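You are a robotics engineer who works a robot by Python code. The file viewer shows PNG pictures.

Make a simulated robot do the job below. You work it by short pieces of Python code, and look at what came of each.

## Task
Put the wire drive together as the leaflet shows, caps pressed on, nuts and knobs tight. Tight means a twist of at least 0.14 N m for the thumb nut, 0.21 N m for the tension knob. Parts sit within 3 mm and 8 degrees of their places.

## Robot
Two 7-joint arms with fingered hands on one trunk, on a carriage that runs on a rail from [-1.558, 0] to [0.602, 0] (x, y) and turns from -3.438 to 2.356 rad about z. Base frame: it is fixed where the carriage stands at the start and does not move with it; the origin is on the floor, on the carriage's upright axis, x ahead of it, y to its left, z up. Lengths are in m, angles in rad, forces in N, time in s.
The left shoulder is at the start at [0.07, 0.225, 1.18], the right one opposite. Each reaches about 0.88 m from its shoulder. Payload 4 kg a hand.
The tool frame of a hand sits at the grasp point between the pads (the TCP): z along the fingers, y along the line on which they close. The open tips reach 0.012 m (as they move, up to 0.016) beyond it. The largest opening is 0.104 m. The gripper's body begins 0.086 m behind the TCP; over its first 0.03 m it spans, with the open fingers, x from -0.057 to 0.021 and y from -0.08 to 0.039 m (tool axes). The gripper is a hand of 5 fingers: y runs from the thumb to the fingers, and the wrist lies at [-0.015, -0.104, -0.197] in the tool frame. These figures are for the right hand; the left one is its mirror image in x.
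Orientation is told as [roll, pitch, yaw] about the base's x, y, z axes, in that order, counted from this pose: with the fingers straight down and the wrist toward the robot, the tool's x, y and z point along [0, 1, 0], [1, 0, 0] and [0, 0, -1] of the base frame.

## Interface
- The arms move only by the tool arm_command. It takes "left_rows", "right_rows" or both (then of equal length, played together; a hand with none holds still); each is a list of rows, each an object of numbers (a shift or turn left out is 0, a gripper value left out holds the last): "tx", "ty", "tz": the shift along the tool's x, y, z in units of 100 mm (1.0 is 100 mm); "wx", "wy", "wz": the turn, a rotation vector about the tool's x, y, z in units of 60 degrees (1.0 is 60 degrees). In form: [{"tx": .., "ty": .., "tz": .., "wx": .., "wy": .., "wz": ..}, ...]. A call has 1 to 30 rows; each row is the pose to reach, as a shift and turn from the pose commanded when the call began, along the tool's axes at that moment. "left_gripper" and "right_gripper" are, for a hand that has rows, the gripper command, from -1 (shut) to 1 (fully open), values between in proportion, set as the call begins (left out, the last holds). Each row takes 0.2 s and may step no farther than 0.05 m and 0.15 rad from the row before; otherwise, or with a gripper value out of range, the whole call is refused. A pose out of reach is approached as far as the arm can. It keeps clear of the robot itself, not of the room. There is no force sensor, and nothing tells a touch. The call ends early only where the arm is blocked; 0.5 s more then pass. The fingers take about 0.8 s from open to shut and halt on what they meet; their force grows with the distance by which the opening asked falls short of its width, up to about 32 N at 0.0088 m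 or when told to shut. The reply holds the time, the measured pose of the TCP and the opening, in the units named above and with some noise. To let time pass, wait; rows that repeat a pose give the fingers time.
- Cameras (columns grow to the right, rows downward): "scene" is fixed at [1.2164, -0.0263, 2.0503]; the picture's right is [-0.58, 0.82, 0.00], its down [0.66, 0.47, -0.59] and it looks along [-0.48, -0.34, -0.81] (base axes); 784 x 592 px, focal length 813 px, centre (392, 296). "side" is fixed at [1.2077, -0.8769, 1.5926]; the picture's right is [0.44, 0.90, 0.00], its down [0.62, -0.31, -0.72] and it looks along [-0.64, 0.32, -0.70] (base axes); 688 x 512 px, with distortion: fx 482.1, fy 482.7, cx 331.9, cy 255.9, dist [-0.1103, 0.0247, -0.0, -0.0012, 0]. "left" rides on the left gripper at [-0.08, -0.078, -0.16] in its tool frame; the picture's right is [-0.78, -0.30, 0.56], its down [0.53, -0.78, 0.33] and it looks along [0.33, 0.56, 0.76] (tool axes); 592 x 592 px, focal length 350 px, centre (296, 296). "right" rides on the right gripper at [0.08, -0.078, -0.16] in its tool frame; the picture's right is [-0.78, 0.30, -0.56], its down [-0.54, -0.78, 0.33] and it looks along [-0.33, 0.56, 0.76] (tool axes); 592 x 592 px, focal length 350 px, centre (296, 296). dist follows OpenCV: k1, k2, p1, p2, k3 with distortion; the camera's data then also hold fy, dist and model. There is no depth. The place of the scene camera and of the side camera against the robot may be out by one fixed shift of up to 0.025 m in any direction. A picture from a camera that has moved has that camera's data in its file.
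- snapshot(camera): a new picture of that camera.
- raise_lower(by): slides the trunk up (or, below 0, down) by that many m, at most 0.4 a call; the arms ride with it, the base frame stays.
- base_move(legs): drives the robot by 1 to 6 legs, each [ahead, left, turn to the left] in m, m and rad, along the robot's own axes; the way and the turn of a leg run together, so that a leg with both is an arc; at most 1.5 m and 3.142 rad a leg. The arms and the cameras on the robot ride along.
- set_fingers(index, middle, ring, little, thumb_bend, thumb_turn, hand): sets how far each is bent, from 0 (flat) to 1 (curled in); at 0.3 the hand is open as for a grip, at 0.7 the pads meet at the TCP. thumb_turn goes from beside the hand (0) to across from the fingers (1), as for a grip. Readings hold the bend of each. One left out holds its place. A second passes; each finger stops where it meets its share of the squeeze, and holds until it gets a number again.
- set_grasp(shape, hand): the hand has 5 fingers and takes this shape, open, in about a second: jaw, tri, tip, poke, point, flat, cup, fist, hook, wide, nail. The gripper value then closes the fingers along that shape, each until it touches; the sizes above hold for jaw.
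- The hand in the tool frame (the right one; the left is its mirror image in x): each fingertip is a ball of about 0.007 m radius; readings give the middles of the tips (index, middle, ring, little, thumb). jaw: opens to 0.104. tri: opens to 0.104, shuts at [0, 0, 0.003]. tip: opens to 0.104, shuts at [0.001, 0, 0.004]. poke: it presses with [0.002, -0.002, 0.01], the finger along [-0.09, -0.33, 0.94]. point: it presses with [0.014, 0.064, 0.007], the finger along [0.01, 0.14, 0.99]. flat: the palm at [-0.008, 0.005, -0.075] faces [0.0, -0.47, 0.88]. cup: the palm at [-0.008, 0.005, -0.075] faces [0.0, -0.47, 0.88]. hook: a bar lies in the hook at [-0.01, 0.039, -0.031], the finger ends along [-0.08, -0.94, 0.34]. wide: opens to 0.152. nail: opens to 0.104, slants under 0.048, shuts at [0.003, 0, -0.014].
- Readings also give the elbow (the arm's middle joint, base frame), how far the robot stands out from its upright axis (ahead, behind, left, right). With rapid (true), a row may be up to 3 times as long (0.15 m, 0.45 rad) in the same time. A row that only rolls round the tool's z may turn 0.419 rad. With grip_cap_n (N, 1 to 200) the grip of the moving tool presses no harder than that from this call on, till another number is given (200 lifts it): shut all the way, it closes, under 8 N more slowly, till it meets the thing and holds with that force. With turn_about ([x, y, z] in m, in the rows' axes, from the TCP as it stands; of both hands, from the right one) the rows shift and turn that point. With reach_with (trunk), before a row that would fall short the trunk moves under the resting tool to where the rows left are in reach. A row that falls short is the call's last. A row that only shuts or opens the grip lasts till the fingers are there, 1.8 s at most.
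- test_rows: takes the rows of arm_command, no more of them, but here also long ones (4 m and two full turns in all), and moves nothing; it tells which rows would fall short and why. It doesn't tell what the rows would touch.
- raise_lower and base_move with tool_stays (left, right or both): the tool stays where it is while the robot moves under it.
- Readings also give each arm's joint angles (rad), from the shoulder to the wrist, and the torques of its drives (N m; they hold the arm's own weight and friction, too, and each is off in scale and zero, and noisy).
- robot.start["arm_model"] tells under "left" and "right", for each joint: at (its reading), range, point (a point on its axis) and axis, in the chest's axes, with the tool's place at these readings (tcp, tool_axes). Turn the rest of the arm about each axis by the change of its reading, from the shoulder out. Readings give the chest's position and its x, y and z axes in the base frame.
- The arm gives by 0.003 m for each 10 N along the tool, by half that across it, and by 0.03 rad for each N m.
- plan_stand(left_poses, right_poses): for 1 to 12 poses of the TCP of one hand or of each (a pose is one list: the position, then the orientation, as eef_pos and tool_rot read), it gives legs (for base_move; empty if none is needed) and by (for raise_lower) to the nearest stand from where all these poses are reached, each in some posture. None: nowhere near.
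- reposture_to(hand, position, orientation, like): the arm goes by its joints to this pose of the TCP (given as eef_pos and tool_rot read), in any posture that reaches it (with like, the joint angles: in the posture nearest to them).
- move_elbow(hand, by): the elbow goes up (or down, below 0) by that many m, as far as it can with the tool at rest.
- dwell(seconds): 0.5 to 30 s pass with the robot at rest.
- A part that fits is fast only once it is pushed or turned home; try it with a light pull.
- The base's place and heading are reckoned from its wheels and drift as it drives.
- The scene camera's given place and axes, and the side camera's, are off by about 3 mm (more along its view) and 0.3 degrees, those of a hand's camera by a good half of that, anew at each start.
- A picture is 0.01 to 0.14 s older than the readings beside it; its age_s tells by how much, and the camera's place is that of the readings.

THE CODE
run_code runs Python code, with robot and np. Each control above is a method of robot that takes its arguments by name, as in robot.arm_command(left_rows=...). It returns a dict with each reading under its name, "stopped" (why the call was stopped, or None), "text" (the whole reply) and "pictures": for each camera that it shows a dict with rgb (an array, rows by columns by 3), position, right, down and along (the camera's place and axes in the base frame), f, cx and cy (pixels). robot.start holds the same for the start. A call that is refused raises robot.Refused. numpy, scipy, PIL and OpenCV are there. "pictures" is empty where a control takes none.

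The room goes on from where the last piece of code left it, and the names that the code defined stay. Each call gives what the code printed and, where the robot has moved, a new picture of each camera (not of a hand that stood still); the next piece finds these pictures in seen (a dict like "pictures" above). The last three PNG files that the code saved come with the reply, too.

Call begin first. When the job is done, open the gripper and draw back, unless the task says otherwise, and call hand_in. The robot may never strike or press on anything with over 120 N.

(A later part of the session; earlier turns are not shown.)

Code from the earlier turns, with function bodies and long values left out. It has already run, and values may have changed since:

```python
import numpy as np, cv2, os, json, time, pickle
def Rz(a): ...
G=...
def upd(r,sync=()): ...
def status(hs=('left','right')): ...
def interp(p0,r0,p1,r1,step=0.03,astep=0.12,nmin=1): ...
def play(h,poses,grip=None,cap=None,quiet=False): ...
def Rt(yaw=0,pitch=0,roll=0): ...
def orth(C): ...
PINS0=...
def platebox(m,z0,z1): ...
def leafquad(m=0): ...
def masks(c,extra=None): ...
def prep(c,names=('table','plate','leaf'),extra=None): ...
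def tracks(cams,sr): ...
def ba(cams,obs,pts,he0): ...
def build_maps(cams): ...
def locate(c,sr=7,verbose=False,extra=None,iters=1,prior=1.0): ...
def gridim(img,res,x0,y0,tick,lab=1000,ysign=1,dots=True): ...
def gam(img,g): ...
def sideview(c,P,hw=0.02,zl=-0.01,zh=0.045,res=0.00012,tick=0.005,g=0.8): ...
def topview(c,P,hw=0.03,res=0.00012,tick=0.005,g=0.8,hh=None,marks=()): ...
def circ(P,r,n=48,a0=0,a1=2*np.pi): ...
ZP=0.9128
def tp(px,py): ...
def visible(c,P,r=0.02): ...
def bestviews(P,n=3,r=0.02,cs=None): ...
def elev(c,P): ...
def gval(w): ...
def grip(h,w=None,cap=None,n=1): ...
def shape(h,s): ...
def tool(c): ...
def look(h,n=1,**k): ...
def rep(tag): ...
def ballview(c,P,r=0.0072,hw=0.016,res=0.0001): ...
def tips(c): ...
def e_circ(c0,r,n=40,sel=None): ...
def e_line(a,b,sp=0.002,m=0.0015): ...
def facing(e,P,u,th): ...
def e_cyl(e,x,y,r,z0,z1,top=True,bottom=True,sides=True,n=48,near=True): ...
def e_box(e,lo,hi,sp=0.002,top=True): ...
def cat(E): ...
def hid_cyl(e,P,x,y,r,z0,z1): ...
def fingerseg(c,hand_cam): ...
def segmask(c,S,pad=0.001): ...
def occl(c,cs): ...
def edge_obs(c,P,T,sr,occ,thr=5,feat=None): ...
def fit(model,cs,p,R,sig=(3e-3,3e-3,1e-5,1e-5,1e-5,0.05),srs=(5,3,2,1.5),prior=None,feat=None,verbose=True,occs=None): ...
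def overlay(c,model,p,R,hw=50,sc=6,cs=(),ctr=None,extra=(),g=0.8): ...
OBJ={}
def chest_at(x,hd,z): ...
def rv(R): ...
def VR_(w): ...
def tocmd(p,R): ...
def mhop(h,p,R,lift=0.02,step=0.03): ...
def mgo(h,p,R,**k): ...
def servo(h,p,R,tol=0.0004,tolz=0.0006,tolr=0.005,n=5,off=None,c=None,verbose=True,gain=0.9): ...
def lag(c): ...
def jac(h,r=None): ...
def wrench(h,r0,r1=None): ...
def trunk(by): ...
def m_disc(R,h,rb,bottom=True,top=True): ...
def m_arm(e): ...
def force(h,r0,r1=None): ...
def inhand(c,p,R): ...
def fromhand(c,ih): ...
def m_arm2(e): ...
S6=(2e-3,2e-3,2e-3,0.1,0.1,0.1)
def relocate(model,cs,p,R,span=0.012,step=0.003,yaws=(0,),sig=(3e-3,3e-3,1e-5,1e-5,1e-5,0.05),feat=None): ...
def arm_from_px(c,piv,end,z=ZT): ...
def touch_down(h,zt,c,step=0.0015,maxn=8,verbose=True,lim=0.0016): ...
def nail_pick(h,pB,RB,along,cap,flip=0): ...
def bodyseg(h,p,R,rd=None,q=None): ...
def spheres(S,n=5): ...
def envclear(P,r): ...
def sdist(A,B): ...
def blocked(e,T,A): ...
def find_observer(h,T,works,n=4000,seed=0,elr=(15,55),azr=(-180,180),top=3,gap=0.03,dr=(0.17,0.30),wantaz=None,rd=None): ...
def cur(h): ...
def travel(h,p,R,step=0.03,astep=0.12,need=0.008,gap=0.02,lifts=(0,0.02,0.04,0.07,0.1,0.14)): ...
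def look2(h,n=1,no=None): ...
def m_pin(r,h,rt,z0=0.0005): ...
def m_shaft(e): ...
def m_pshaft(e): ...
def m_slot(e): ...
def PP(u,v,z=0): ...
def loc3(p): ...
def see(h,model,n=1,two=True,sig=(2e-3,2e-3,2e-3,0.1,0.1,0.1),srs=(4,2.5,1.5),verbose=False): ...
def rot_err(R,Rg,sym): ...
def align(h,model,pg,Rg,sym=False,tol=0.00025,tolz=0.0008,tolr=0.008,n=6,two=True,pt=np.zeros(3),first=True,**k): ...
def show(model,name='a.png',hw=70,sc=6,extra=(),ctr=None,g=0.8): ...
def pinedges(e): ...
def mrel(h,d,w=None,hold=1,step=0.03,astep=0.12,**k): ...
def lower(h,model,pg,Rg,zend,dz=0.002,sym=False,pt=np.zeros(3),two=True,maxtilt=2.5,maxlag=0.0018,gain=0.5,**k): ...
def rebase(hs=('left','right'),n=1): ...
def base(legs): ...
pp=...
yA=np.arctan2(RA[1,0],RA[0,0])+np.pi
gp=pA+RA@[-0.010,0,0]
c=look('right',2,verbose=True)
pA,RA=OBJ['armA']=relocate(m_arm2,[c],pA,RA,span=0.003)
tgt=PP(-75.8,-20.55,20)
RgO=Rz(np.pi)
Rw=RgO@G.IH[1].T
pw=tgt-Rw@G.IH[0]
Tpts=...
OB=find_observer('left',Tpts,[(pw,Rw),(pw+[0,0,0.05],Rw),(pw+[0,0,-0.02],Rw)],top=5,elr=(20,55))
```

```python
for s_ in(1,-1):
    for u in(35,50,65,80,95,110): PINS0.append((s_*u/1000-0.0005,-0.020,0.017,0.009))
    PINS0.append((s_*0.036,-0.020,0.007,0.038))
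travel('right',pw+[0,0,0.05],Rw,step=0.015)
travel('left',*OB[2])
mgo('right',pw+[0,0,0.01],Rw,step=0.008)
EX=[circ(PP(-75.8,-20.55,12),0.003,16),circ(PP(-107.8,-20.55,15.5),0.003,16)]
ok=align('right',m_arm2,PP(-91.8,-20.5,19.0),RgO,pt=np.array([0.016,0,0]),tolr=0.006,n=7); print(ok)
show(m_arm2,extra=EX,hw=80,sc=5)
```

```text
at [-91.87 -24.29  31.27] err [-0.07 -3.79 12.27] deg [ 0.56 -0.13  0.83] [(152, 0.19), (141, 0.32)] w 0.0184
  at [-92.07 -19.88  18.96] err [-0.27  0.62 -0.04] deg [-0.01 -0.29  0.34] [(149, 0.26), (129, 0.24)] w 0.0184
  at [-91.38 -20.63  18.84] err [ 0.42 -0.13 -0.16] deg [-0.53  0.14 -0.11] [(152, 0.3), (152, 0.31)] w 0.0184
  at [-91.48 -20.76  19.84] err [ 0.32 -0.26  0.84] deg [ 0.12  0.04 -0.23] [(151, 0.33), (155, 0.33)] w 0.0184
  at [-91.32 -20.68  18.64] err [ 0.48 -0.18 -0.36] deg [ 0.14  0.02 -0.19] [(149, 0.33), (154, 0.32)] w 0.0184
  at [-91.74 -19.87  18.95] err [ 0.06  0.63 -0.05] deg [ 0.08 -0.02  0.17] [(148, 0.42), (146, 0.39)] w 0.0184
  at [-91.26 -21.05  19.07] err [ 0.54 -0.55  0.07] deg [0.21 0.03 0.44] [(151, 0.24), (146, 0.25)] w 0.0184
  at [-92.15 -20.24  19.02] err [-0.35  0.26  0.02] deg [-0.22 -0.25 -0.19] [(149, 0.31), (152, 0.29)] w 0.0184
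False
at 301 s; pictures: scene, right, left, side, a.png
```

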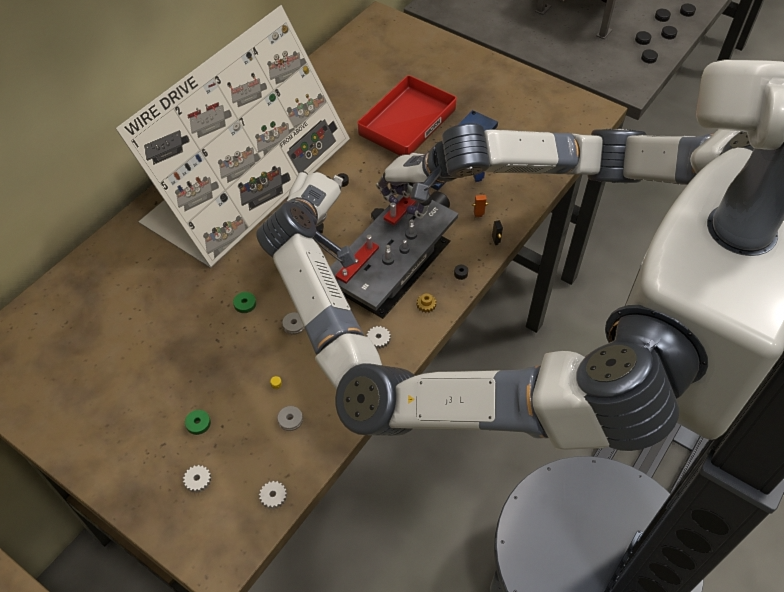

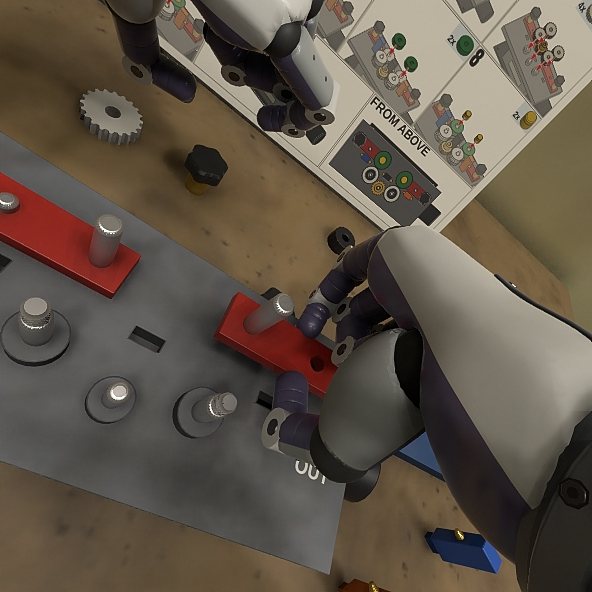

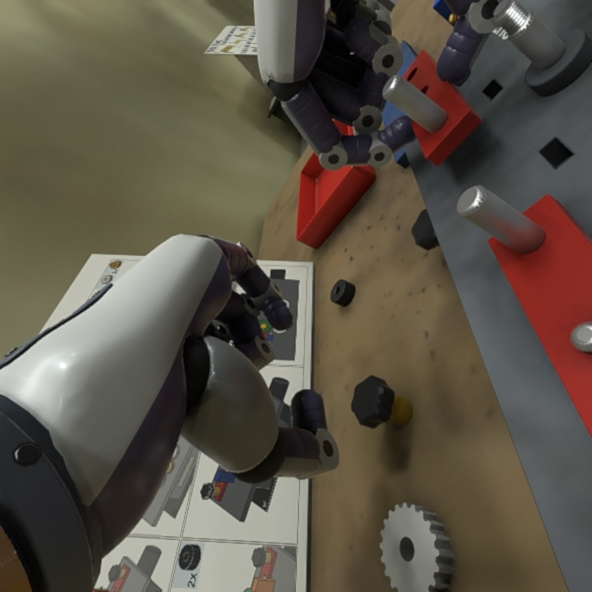

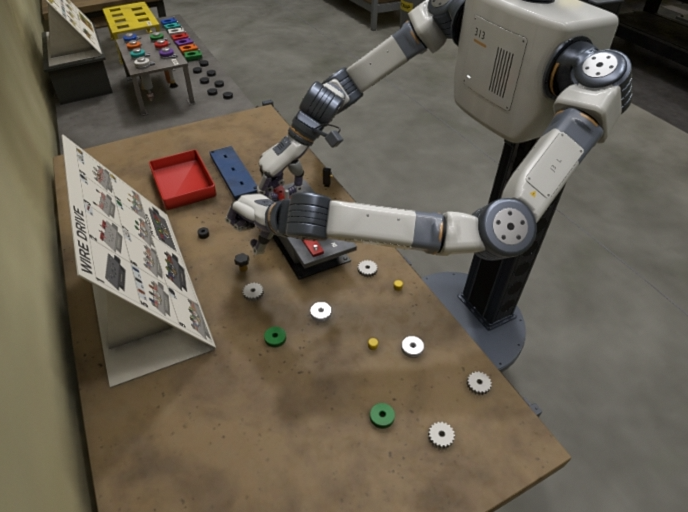

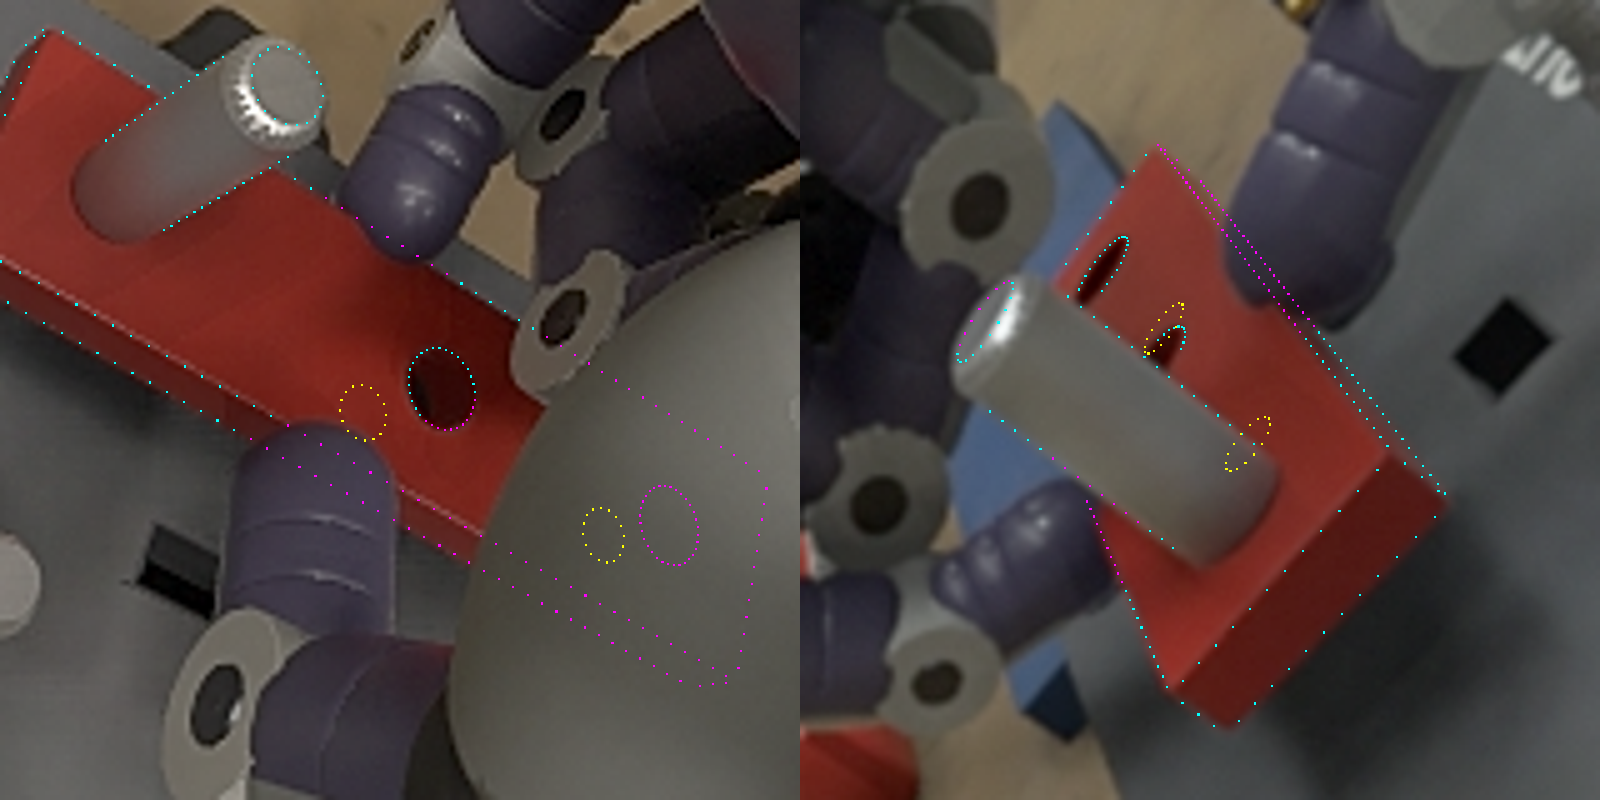

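```python
for i in range(4):
    a,b=look2('right'); p1=fit(m_arm2,[a],*G.pp,sig=S6,verbose=False); p2=fit(m_arm2,[a,b],*G.pp,sig=S6,verbose=False)
    print('tool',loc3(tool(a)[0]),'own',loc3(p1[0]),np.degrees(rv(p1[1]@RgO.T)).round(2),'both',loc3(p2[0]),np.degrees(rv(p2[1]@RgO.T)).round(2),'obs cam',loc3(b['position']),a['n'],b['n'])
for i in range(5):
    mrel('right',[0,0,0],hold=i%2); a=look('right'); print('null',loc3(tool(a)[0]),lag(a),G.last['right_joint angles'],G.last['time'])
```

```text
tool [-68.62 -21.57  12.8 ] own [-76.41 -20.13  18.9 ] [ 0.24  0.09 -0.41] both [-76.23 -20.3   19.05] [-0.19 -0.27 -0.18] obs cam [131.2    5.24 109.03] 80 60
tool [-68.58 -21.61  12.76] own [-76.37 -20.2   18.82] [ 0.25  0.1  -0.4 ] both [-76.16 -20.31  19.1 ] [-0.21 -0.25 -0.18] obs cam [131.37   5.15 109.03] 79 61
tool [-68.58 -21.6   12.81] own [-76.36 -20.18  18.89] [ 0.24  0.1  -0.41] both [-76.15 -20.31  19.11] [-0.19 -0.26 -0.16] obs cam [131.29   5.19 109.01] 78 61
tool [-68.55 -21.66  12.79] own [-76.34 -20.23  18.87] [ 0.26  0.1  -0.42] both [-76.1  -20.31  19.14] [-0.2  -0.26 -0.18] obs cam [131.38   5.13 109.07] 80 60
null [-68.59 -21.78  12.75] (array([ 0.7804, -3.245 ,  1.6045]), array([ 0.5192, -5.7652, -0.0627])) [0.806, 0.408, -0.887, 1.799, 0.37, -1.555, 0.925] 301.5
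null [-68.55 -21.81  12.83] (array([ 0.8206, -3.2773,  1.6826]), array([ 0.5679, -5.4846, -0.1622])) [0.806, 0.408, -0.887, 1.799, 0.37, -1.557, 0.925] 302.0
null [-68.55 -21.78  12.92] (array([ 0.8211, -3.2446,  1.7745]), array([ 0.5299, -5.7906,  0.0041])) [0.806, 0.408, -0.887, 1.799, 0.37, -1.557, 0.925] 302.3
null [-68.51 -21.77  12.88] (array([ 0.8602, -3.2378,  1.7382]), array([ 0.5577, -5.7766,  0.0133])) [0.806, 0.408, -0.887, 1.799, 0.37, -1.557, 0.925] 302.8
null [-68.51 -21.76  12.88] (array([ 0.8607, -3.226 ,  1.7316]), array([ 0.5406, -5.8224,  0.0847])) [0.806, 0.408, -0.887, 1.799, 0.37, -1.557, 0.925] 303.1
at 303 s; pictures: scene, side
```

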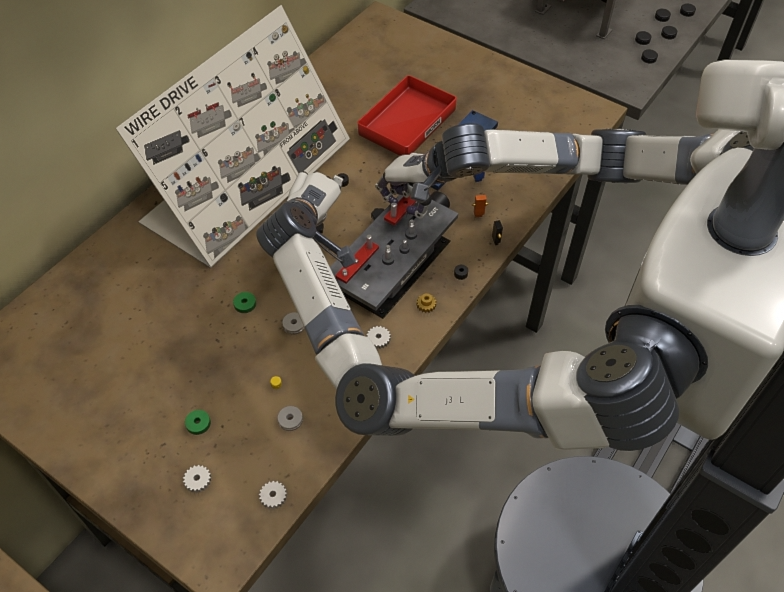

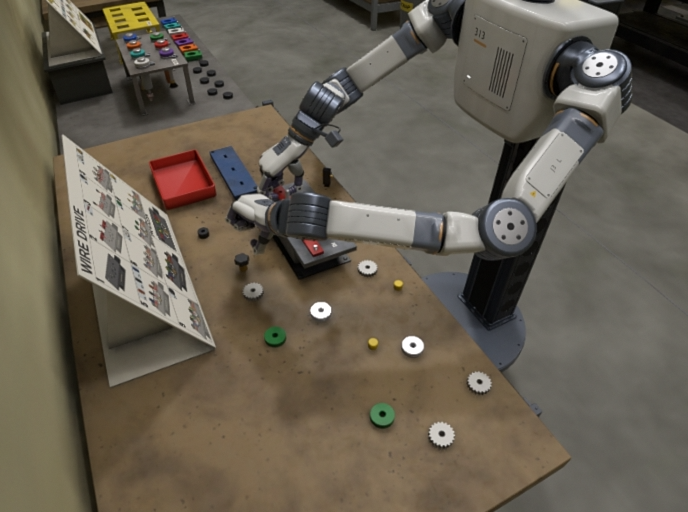

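```python
ok=align('right',m_arm2,PP(-91.8,-20.5,18.5),RgO,pt=np.array([0.016,0,0]),tolr=0.02,tol=0.0003,tolz=0.002,n=4); print(ok)
if ok: print(lower('right',m_arm2,PP(-91.8,-20.5,0),RgO,0.0,pt=np.array([0.016,0,0]),maxlag=0.0022))
show(m_arm2,extra=EX,hw=80,sc=5)
```

```text
at [-91.34 -20.74  18.91] err [ 0.46 -0.24  0.41] deg [-1.02 -1.34  1.47] [(149, 0.22), (116, 0.34)] w 0.0184
  at [-91.01 -19.98  19.33] err [0.79 0.52 0.83] deg [-0.19 -0.12 -0.03] [(151, 0.28), (145, 0.33)] w 0.0184
  at [-92.18 -18.4   19.55] err [-0.38  2.1   1.05] deg [-1.42  0.49 -4.93] [(152, 0.34), (174, 0.26)] w 0.0184
  at [-92.41 -20.97  18.41] err [-0.61 -0.47 -0.09] deg [-0.11  0.28 -0.3 ] [(146, 0.36), (153, 0.3)] w 0.0184
  at [-91.54 -20.25  18.59] err [0.26 0.25 0.09] deg [-0.22  0.24 -0.18] [(145, 0.32), (151, 0.25)] w 0.0184
False
at 306 s; pictures: scene, right, side, a.png
```

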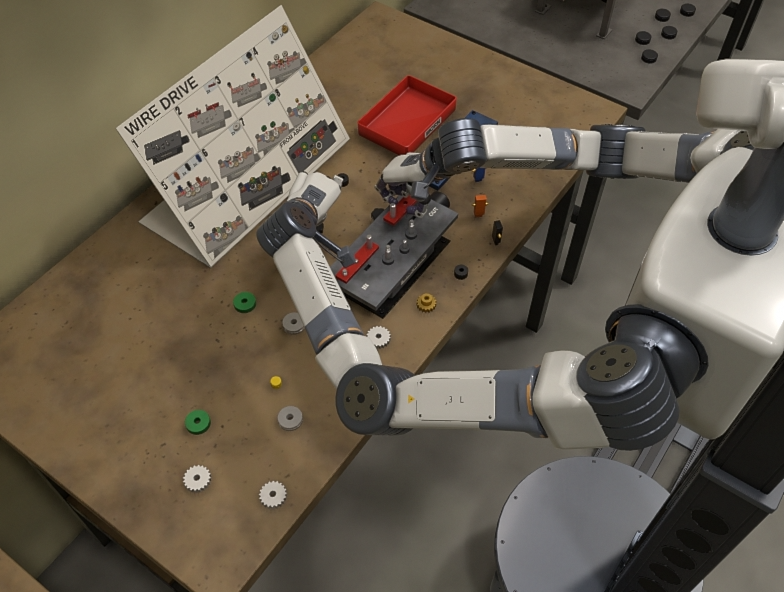

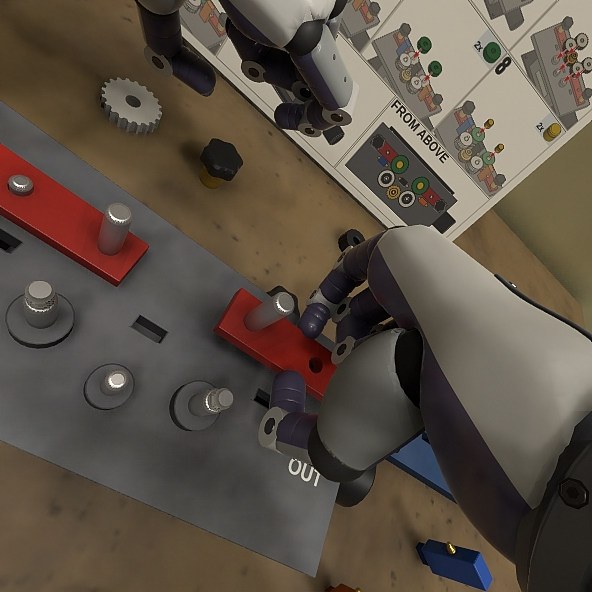

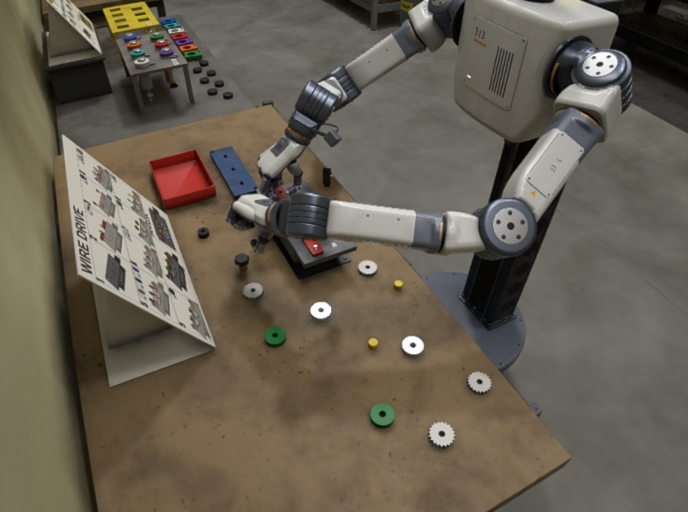

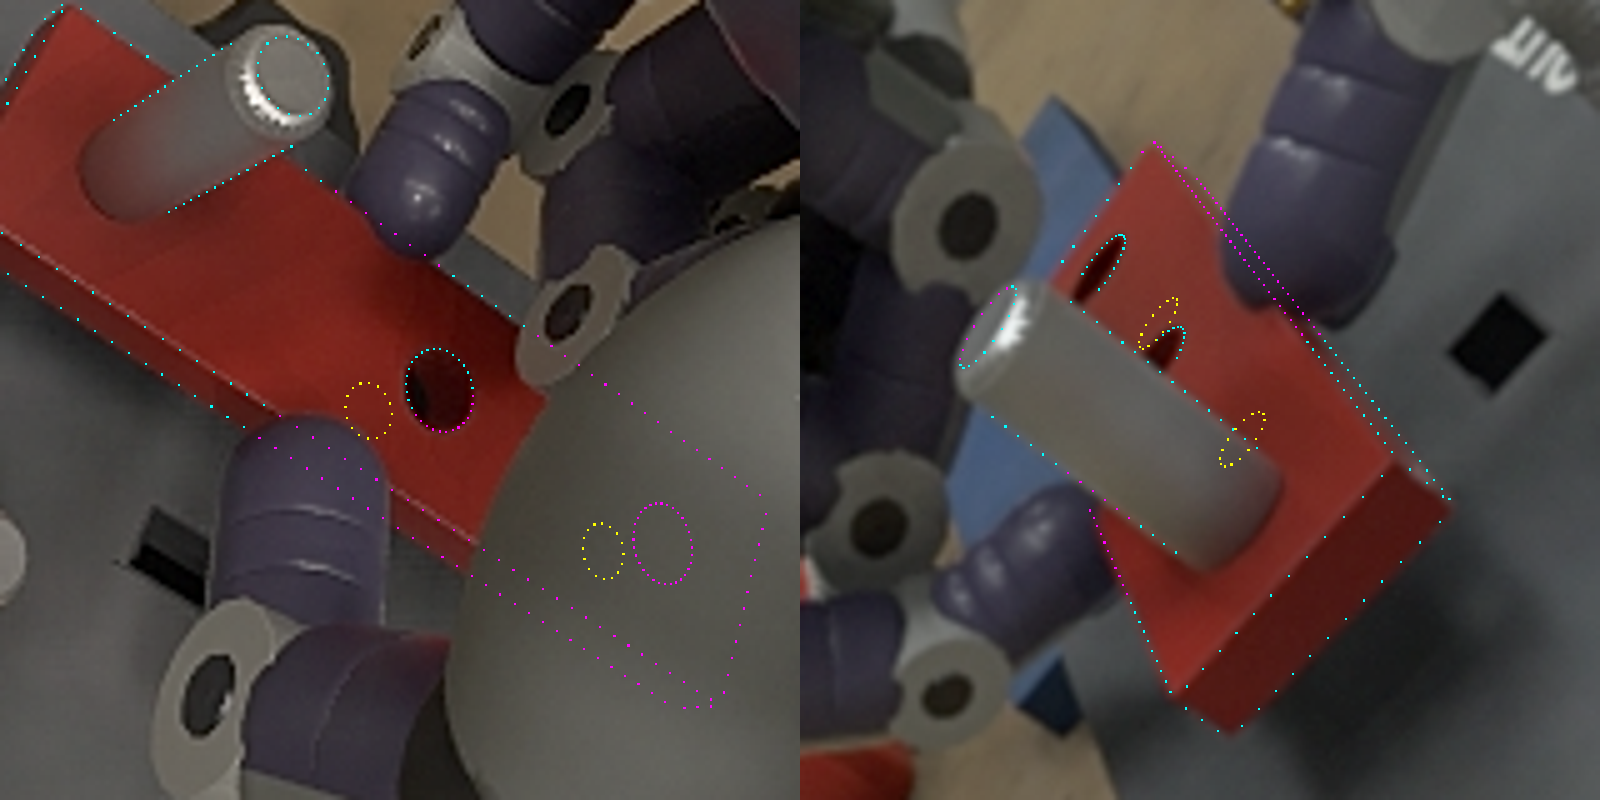

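```python
print(lower('right',m_arm2,PP(-91.8,-20.5,0),RgO,0.0,pt=np.array([0.016,0,0]),maxlag=0.0022,maxtilt=3))
show(m_arm2,extra=EX,hw=80,sc=5)
```

```text
at [-91.83 -21.26  16.18] lag -0.41 deg [0.86 0.62 1.84] [(148, 0.34), (135, 0.45)] w 0.0185 F [ 0.2 -0.8 -0.9]
  at [-92.11 -22.22  15.88] lag 1.29 deg [0.77 2.9  3.15] [(145, 0.28), (139, 0.33)] w 0.0185 F [ 0.4 -1.1 -1.6]
  at [-92.07 -22.06  14.93] lag 2.34 deg [1.03 7.26 4.58] [(147, 0.28), (170, 0.3)] w 0.0185 F [ 0.1 -0.5 -0.6]
tilt
at 308 s; pictures: scene, right, side, a.png
```

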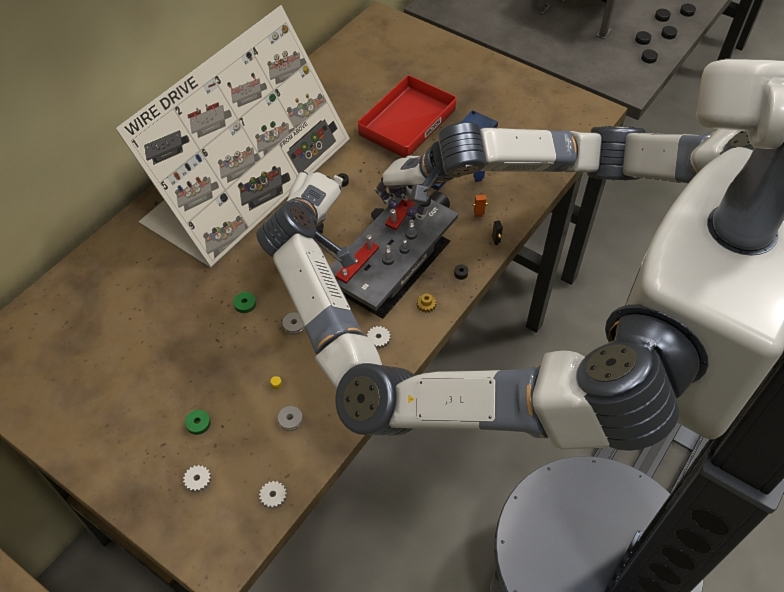

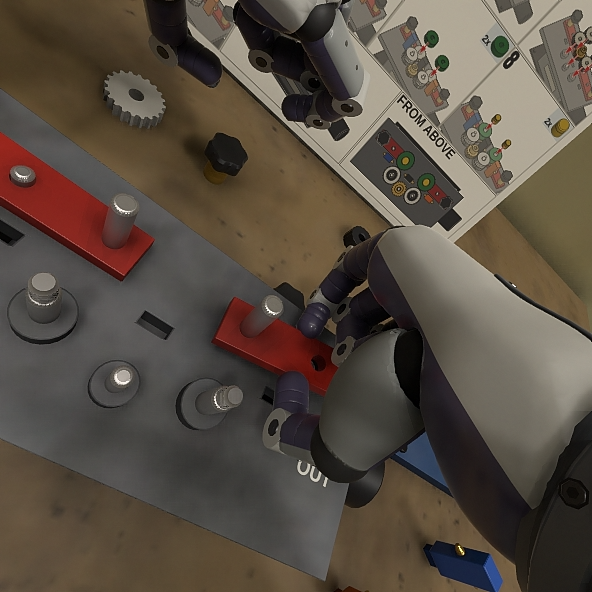

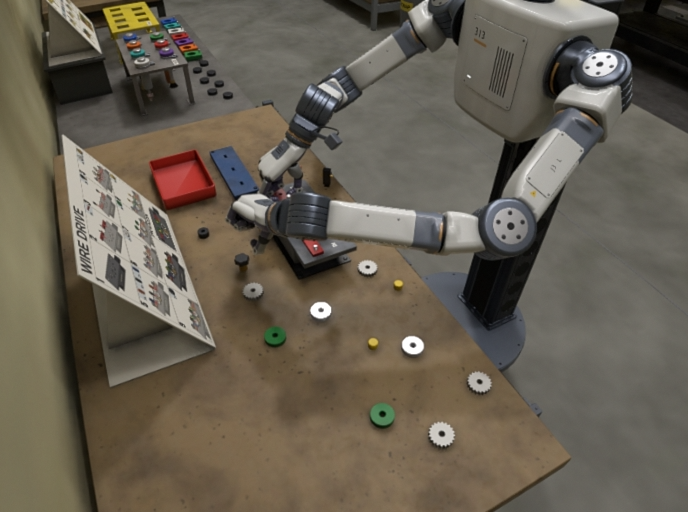

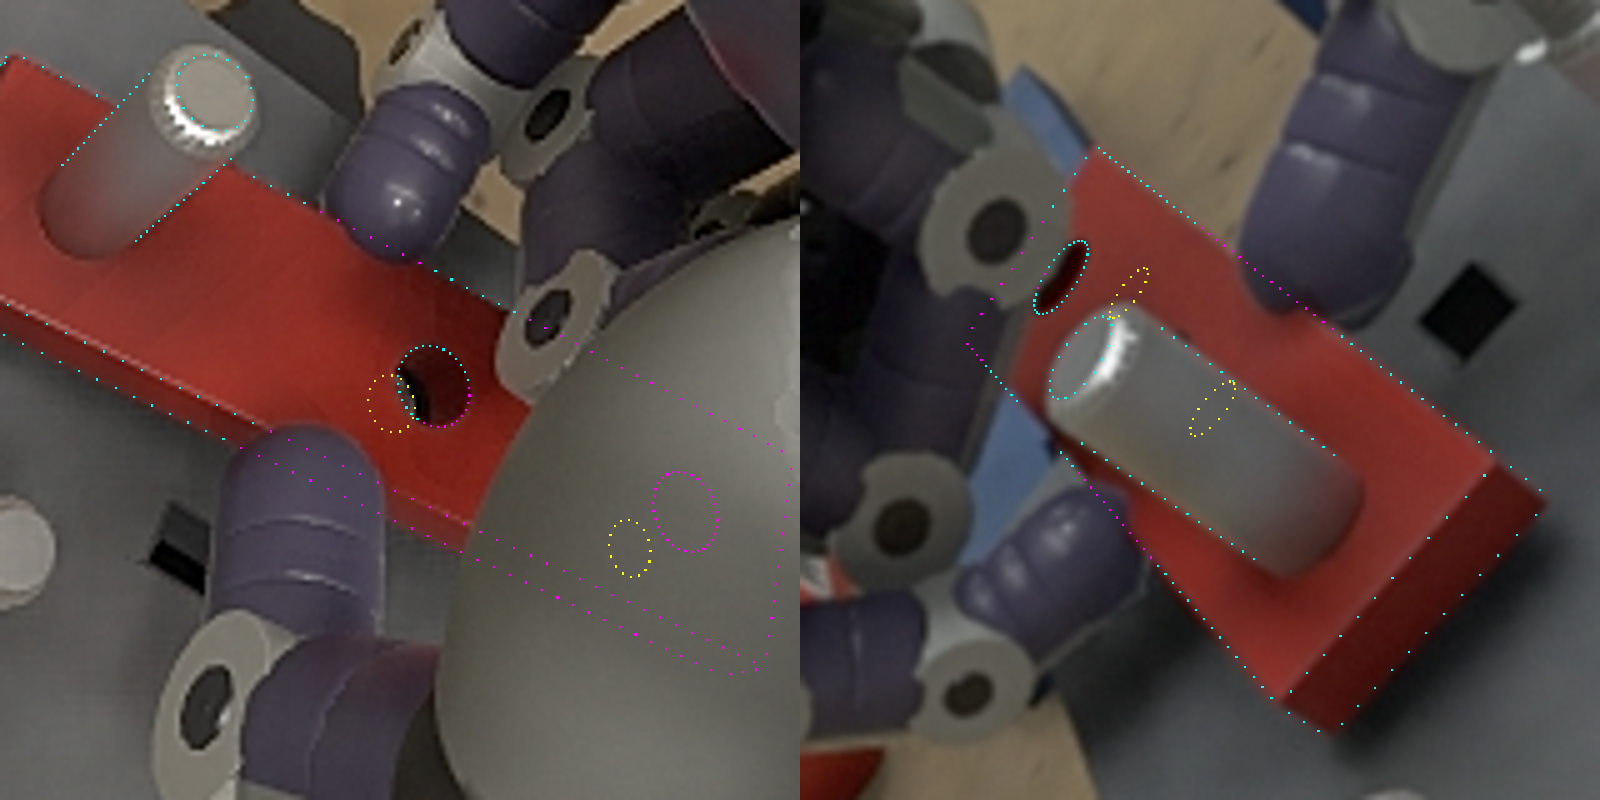

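```python
mrel('right',[0,0,0.012],step=0.003)
def ihrep(tag):
    p_,R_=see('right',m_arm2,two=False); print(tag,G.last['time'],loc3(p_),np.degrees(rv(R_@RgO.T)).round(2),'ih',(G.IH[0]*1000).round(2),np.degrees(rv(G.IH[1]@np.diag([-1.,1,-1]).T)).round(2),G.last['right_fingertips'][0::4],G.last['right_gripper_width'])
ihrep('up')
for i in range(4): upd(robot.dwell(seconds=0.5)); ihrep('dwell')
for d in((0,0.001,0),(0,-0.001,0),(0,0.001,0),(0,-0.001,0)): mrel('right',d); ihrep(d)
```

```text
up 309.3 [-76.6  -21.17  24.28] [0.46 4.24 3.43] ih [-8.33 -1.01 -6.88] [-0.32 -4.62 -0.57] [[0.0031, 0.0167, -0.014], [0.002, -0.019, -0.0133]] 0.0185
dwell 309.8 [-76.03 -20.93  24.43] [0.36 3.51 1.65] ih [-7.82 -1.34 -6.81] [-0.49 -3.87  1.2 ] [[0.0031, 0.0167, -0.014], [0.002, -0.019, -0.0133]] 0.0185
dwell 310.3 [-75.96 -20.86  24.38] [0.34 3.47 1.67] ih [-7.8  -1.35 -6.82] [-0.51 -3.83  1.2 ] [[0.0031, 0.0167, -0.014], [0.002, -0.019, -0.0133]] 0.0185
dwell 310.8 [-75.97 -20.86  24.38] [0.35 3.51 1.64] ih [-7.8  -1.37 -6.84] [-0.49 -3.86  1.22] [[0.0031, 0.0167, -0.014], [0.002, -0.019, -0.0133]] 0.0185
dwell 311.4 [-76.   -20.89  24.35] [0.34 3.49 1.64] ih [-7.8  -1.36 -6.81] [-0.5  -3.85  1.21] [[0.0031, 0.0167, -0.014], [0.002, -0.019, -0.0133]] 0.0185
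(0, 0.001, 0) 311.8 [-75.7  -20.11  24.38] [0.33 3.49 1.66] ih [-7.82 -1.33 -6.79] [-0.51 -3.87  1.21] [[0.0031, 0.0167, -0.014], [0.002, -0.019, -0.0133]] 0.0185
(0, -0.001, 0) 312.3 [-76.54 -20.55  23.63] [0.36 3.51 1.62] ih [-7.82 -1.32 -6.74] [-0.5  -3.85  1.21] [[0.0031, 0.0167, -0.014], [0.002, -0.019, -0.0133]] 0.0185
(0, 0.001, 0) 312.8 [-76.29 -19.96  24.85] [0.33 3.5  1.62] ih [-7.82 -1.32 -6.77] [-0.5  -3.85  1.21] [[0.0031, 0.0167, -0.014], [0.002, -0.019, -0.0133]] 0.0185
(0, -0.001, 0) 313.3 [-76.36 -20.01  24.53] [0.34 3.5  1.66] ih [-7.81 -1.34 -6.8 ] [-0.5  -3.86  1.21] [[0.0031, 0.0167, -0.014], [0.002, -0.019, -0.0133]] 0.0185
at 313 s; pictures: scene, right, side
```

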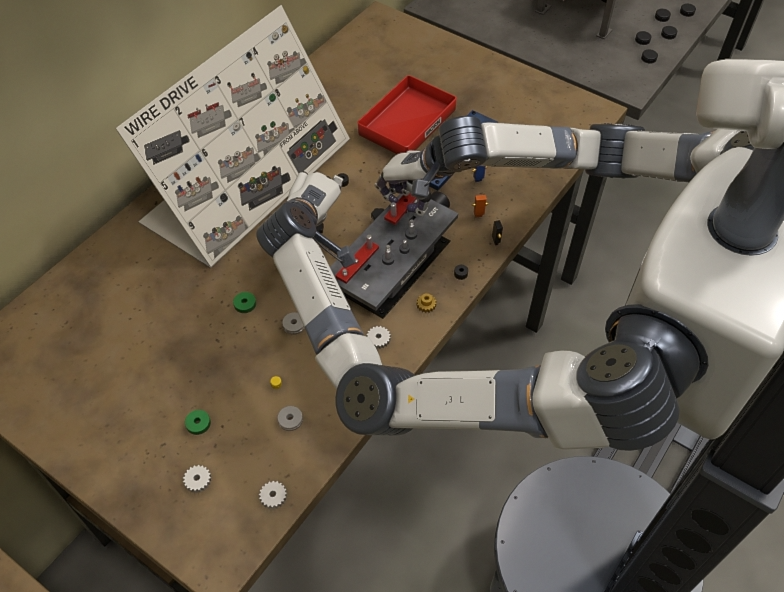

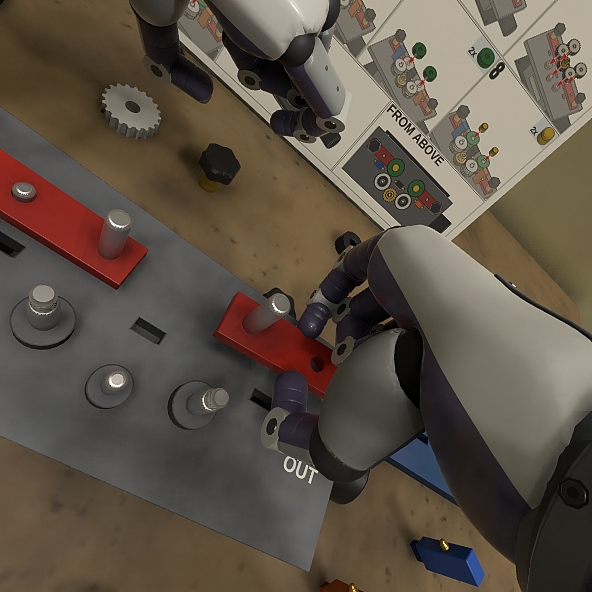

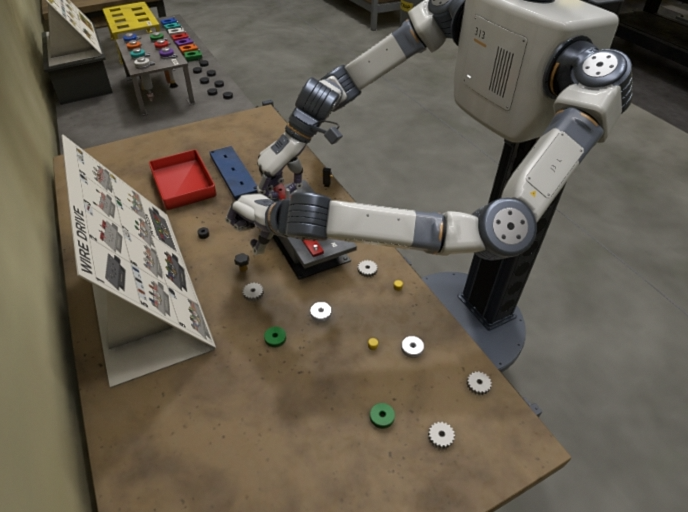

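```python
G.hold=3
def mrel(h,d,w=None,hold=None,step=0.03,astep=0.12,**k):
    pc,Rc=G.cmd[h]; d=G.Tw[0].T@np.array(d,float); Rn=Rc
    if w is not None: Rn=VR_(G.Tw[0].T@np.array(w,float))@Rc
    a=interp(pc,Rc,pc+d,Rn,step,astep); return play(h,a+[a[-1]]*(G.hold if hold is None else hold),**k)
ok=align('right',m_arm2,PP(-91.8,-20.5,20),RgO,pt=np.array([0.016,0,0]),tolr=0.009,tol=0.0006,tolz=0.001,n=4); print(ok)
ok=align('right',m_arm2,PP(-91.8,-20.5,17.3),RgO,pt=np.array([0.016,0,0]),tolr=0.014,tol=0.0003,tolz=0.0008,n=6,first=False); print(ok)
if ok: print(lower('right',m_arm2,PP(-91.8,-20.5,0),RgO,10.0,dz=0.0012,pt=np.array([0.016,0,0]),maxlag=0.0022,maxtilt=1.5))
show(m_arm2,extra=EX,hw=80,sc=5)
```

```text
at [-91.98 -20.44  25.7 ] err [-0.18  0.06  5.7 ] deg [0.19 2.95 1.98] [(150, 0.24), (141, 0.25)] w 0.0185
  at [-92.73 -22.17  19.66] err [-0.93 -1.67 -0.34] deg [2.33 0.42 2.09] [(146, 0.28), (128, 0.25)] w 0.0185
  at [-90.88 -20.87  20.03] err [ 0.92 -0.37  0.03] deg [-0.36 -0.36 -0.13] [(148, 0.3), (155, 0.31)] w 0.0185
  at [-91.75 -20.09  19.  ] err [ 0.05  0.41 -1.  ] deg [-0.09  0.33 -0.08] [(146, 0.32), (154, 0.29)] w 0.0185
  at [-92.18 -20.61  20.49] err [-0.38 -0.11  0.49] deg [ 0.06 -0.07 -0.08] [(146, 0.32), (148, 0.27)] w 0.0185
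True
  at [-92.18 -20.61  20.49] err [-0.38 -0.11  3.19] deg [ 0.06 -0.07 -0.08] [(146, 0.32), (148, 0.27)] w 0.0185
  at [-91.46 -20.35  17.09] err [ 0.34  0.15 -0.21] deg [ 0.04 -0.1  -0.08] [(145, 0.34), (152, 0.3)] w 0.0185
  at [-91.49 -20.33  17.05] err [ 0.31  0.17 -0.25] deg [ 0.04 -0.1  -0.08] [(146, 0.35), (152, 0.3)] w 0.0185
  at [-91.86 -20.2   16.66] err [-0.06  0.3  -0.64] deg [-0.48 -0.54 -1.65] [(145, 0.31), (164, 0.28)] w 0.0184
  at [-91.7  -20.66  17.35] err [ 0.1  -0.16  0.05] deg [-0.13 -0.26 -0.19] [(148, 0.29), (152, 0.27)] w 0.0184
True
  at [-91.66 -20.68  16.1 ] lag -0.05 deg [-0.08 -0.31 -0.13] [(148, 0.32), (154, 0.31)] w 0.0184 F [-0.4  0.3  0.2]
  at [-91.64 -19.75  15.22] lag 0.27 deg [-0.01  0.72  0.75] [(144, 0.3), (141, 0.31)] w 0.0184 F [-0.3  0.6  0.1]
  at [-91.75 -21.03  14.84] lag 1.09 deg [-0.38  0.15  0.16] [(146, 0.35), (161, 0.26)] w 0.0184 F [-0.1  0.3  0.2]
  at [-91.34 -20.82  13.57] lag 1.02 deg [-0.07  0.46  1.17] [(149, 0.28), (137, 0.33)] w 0.0184 F [-0.2  0.1 -0. ]
  at [-91.93 -20.15  11.84] lag 0.49 deg [0.01 0.52 1.5 ] [(145, 0.28), (138, 0.32)] w 0.0184 F [-0.2  0.1 -0.2]
  at [-91.99 -20.64  11.83] lag 1.69 deg [-0.17  2.19  1.93] [(148, 0.28), (145, 0.26)] w 0.0184 F [-0.5  1.4 -0.9]
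tilt
at 326 s; pictures: scene, right, side, a.png
```

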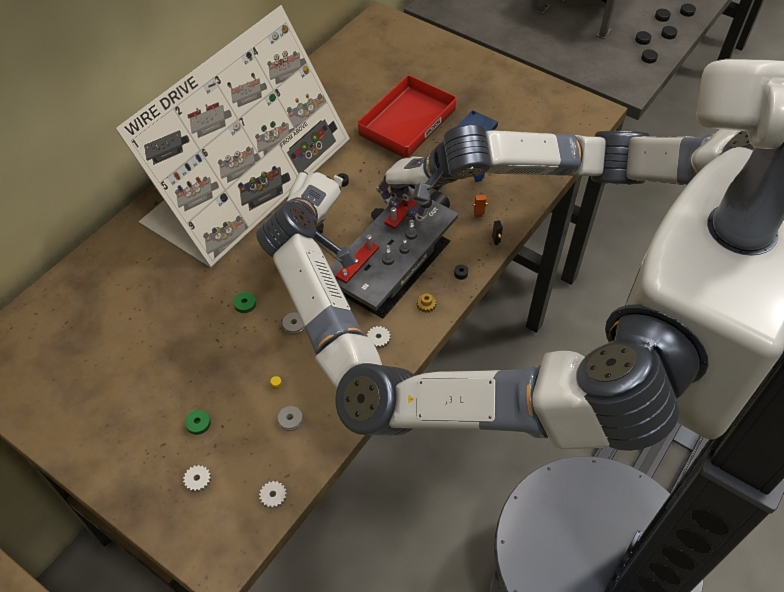

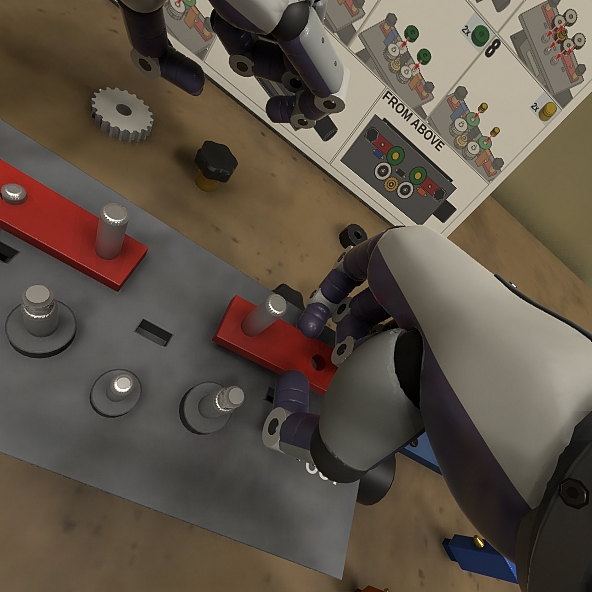

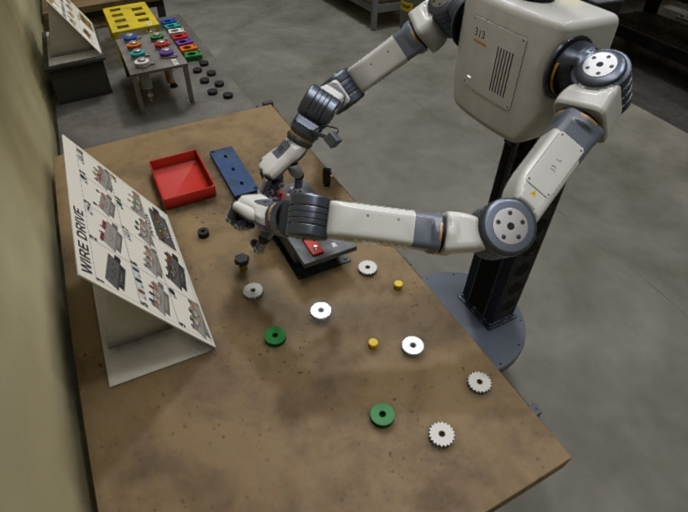

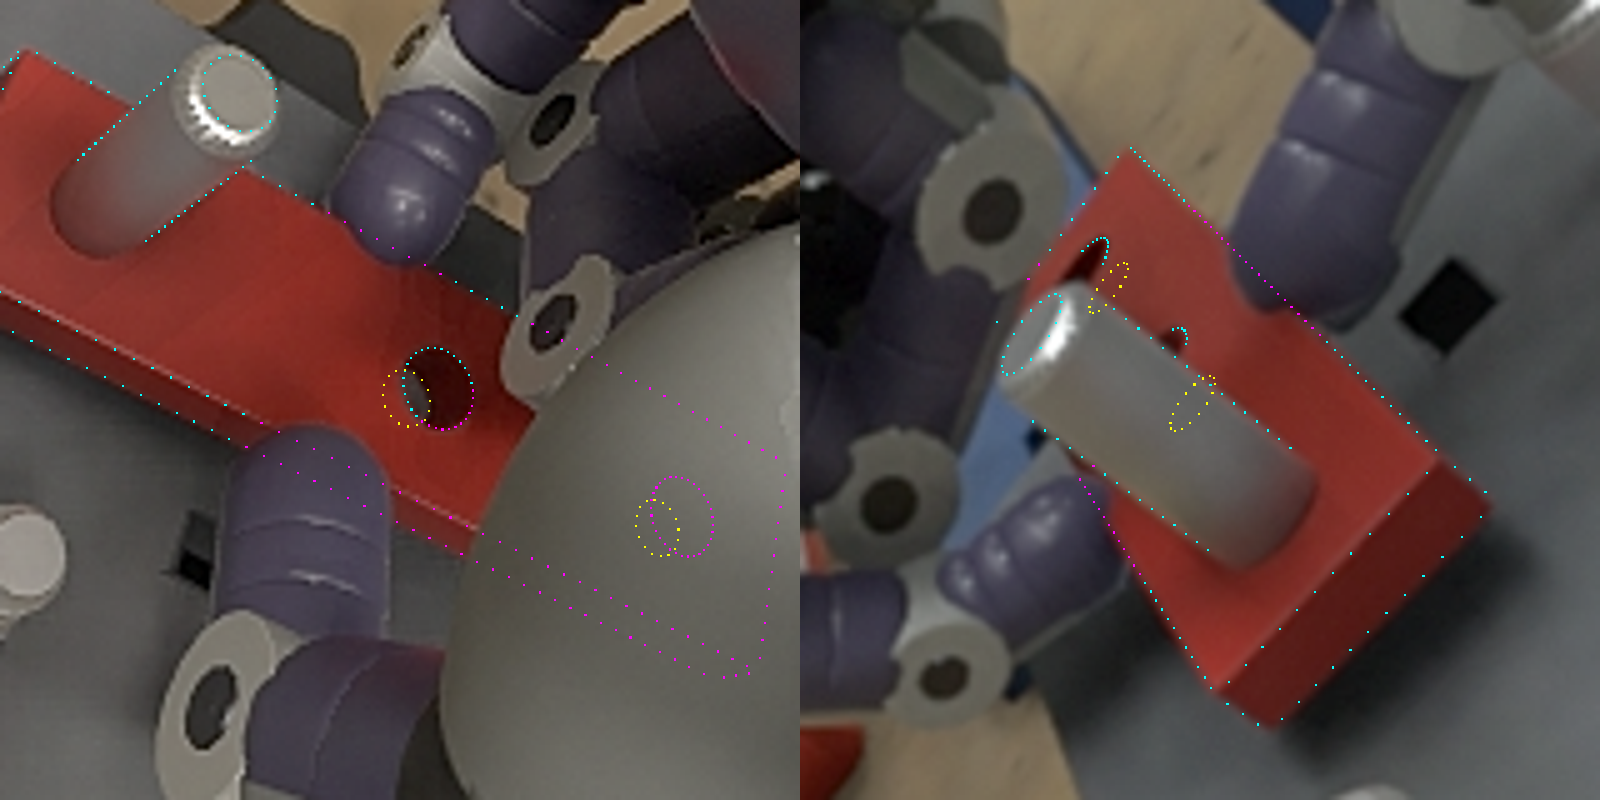

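```python
def lower2(h,model,pg,Rg,zend,dz=0.0012,pt=np.zeros(3),sym=False,two=True,maxtilt=5,maxlag=0.003,gr=0.7,**k):
    r0=G.last; p,R=G.pp; zc=(p+R@pt)[2]
    for i in range(25):
        q=p+R@pt; e=pg-q; d=min(dz,zc-(ZP+zend/1000)); w=rot_err(R,Rg,sym)
        if d<1e-4: return 'down'
        w=np.clip(gr*w*(np.abs(w)>0.008),-0.025,0.025); xy=np.clip(0.5*e[:2],-0.0004,0.0004)*(np.hypot(*e[:2])>0.0002)
        mrel(h,np.array([xy[0],xy[1],-d])-np.cross(w,q-tool(G.cs[0])[0]),w,step=0.002); zc-=d
        p,R=see(h,model,two=two,**k); q=p+R@pt; w=rot_err(R,Rg,sym); tilt=np.degrees(np.linalg.norm(rot_err(R,Rg,True)))
        print('  at',loc3(q),'lag %.2f'%((q[2]-zc)*1000),'deg',np.degrees(-w).round(2),[(a,round(b,2)) for a,b in G.fitq],'w',G.last[h+'_gripper_width'],'F',force(h,r0).round(1))
        if tilt>maxtilt: return 'tilt'
        if q[2]-zc>maxlag: return 'lag'
print(lower2('right',m_arm2,PP(-91.8,-20.5,0),RgO,0.3,pt=np.array([0.016,0,0])))
show(m_arm2,extra=EX,hw=80,sc=5)
```

```text
at [-92.43 -20.63   8.94] lag -1.70 deg [-0.6  -0.73  0.03] [(146, 0.35), (161, 0.28)] w 0.0184 F [-0.4 -0.2  2.3]
  at [-92.41 -20.47   7.4 ] lag -2.03 deg [-0.13 -0.19  0.02] [(148, 0.34), (155, 0.33)] w 0.0184 F [ 0.3 -1.3  1.1]
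  at [-92.41 -20.62   6.09] lag -2.15 deg [-0.23 -0.29  0.06] [(150, 0.3), (154, 0.27)] w 0.0184 F [ 0.2 -0.9  1.2]
  at [-91.68 -20.42   4.96] lag -2.07 deg [-0.1  -0.03  0.32] [(144, 0.31), (159, 0.25)] w 0.0184 F [ 0.4 -0.3  0.9]
  at [-91.67 -20.32   4.74] lag -1.10 deg [-0.1  -0.13  0.21] [(148, 0.27), (153, 0.3)] w 0.0184 F [ 0.8 -2.   0.1]
  at [-91.64 -20.25   3.35] lag -1.28 deg [-0.01 -0.13  0.07] [(150, 0.27), (150, 0.29)] w 0.0184 F [ 0.4 -1.   1. ]
  at [-91.65 -20.36   2.05] lag -1.38 deg [ 0.07 -0.24  0.15] [(150, 0.35), (150, 0.28)] w 0.0184 F [ 0.3 -0.9  1.1]
  at [-91.7  -20.34   0.89] lag -1.35 deg [ 0.02 -0.1   0.08] [(145, 0.3), (150, 0.26)] w 0.0184 F [ 0.3 -0.9  1.2]
  at [-91.67 -20.14   0.68] lag -0.35 deg [ 0.4   0.08 -0.25] [(141, 0.31), (152, 0.27)] w 0.0181 F [ 0.7 -0.3 -0.7]
  at [-91.62 -20.18   0.69] lag 0.39 deg [ 0.32  0.07 -0.28] [(141, 0.26), (152, 0.24)] w 0.0181 F [ 0.4 -0.4 -1.9]
down
at 335 s; pictures: scene, right, side, a.png
```

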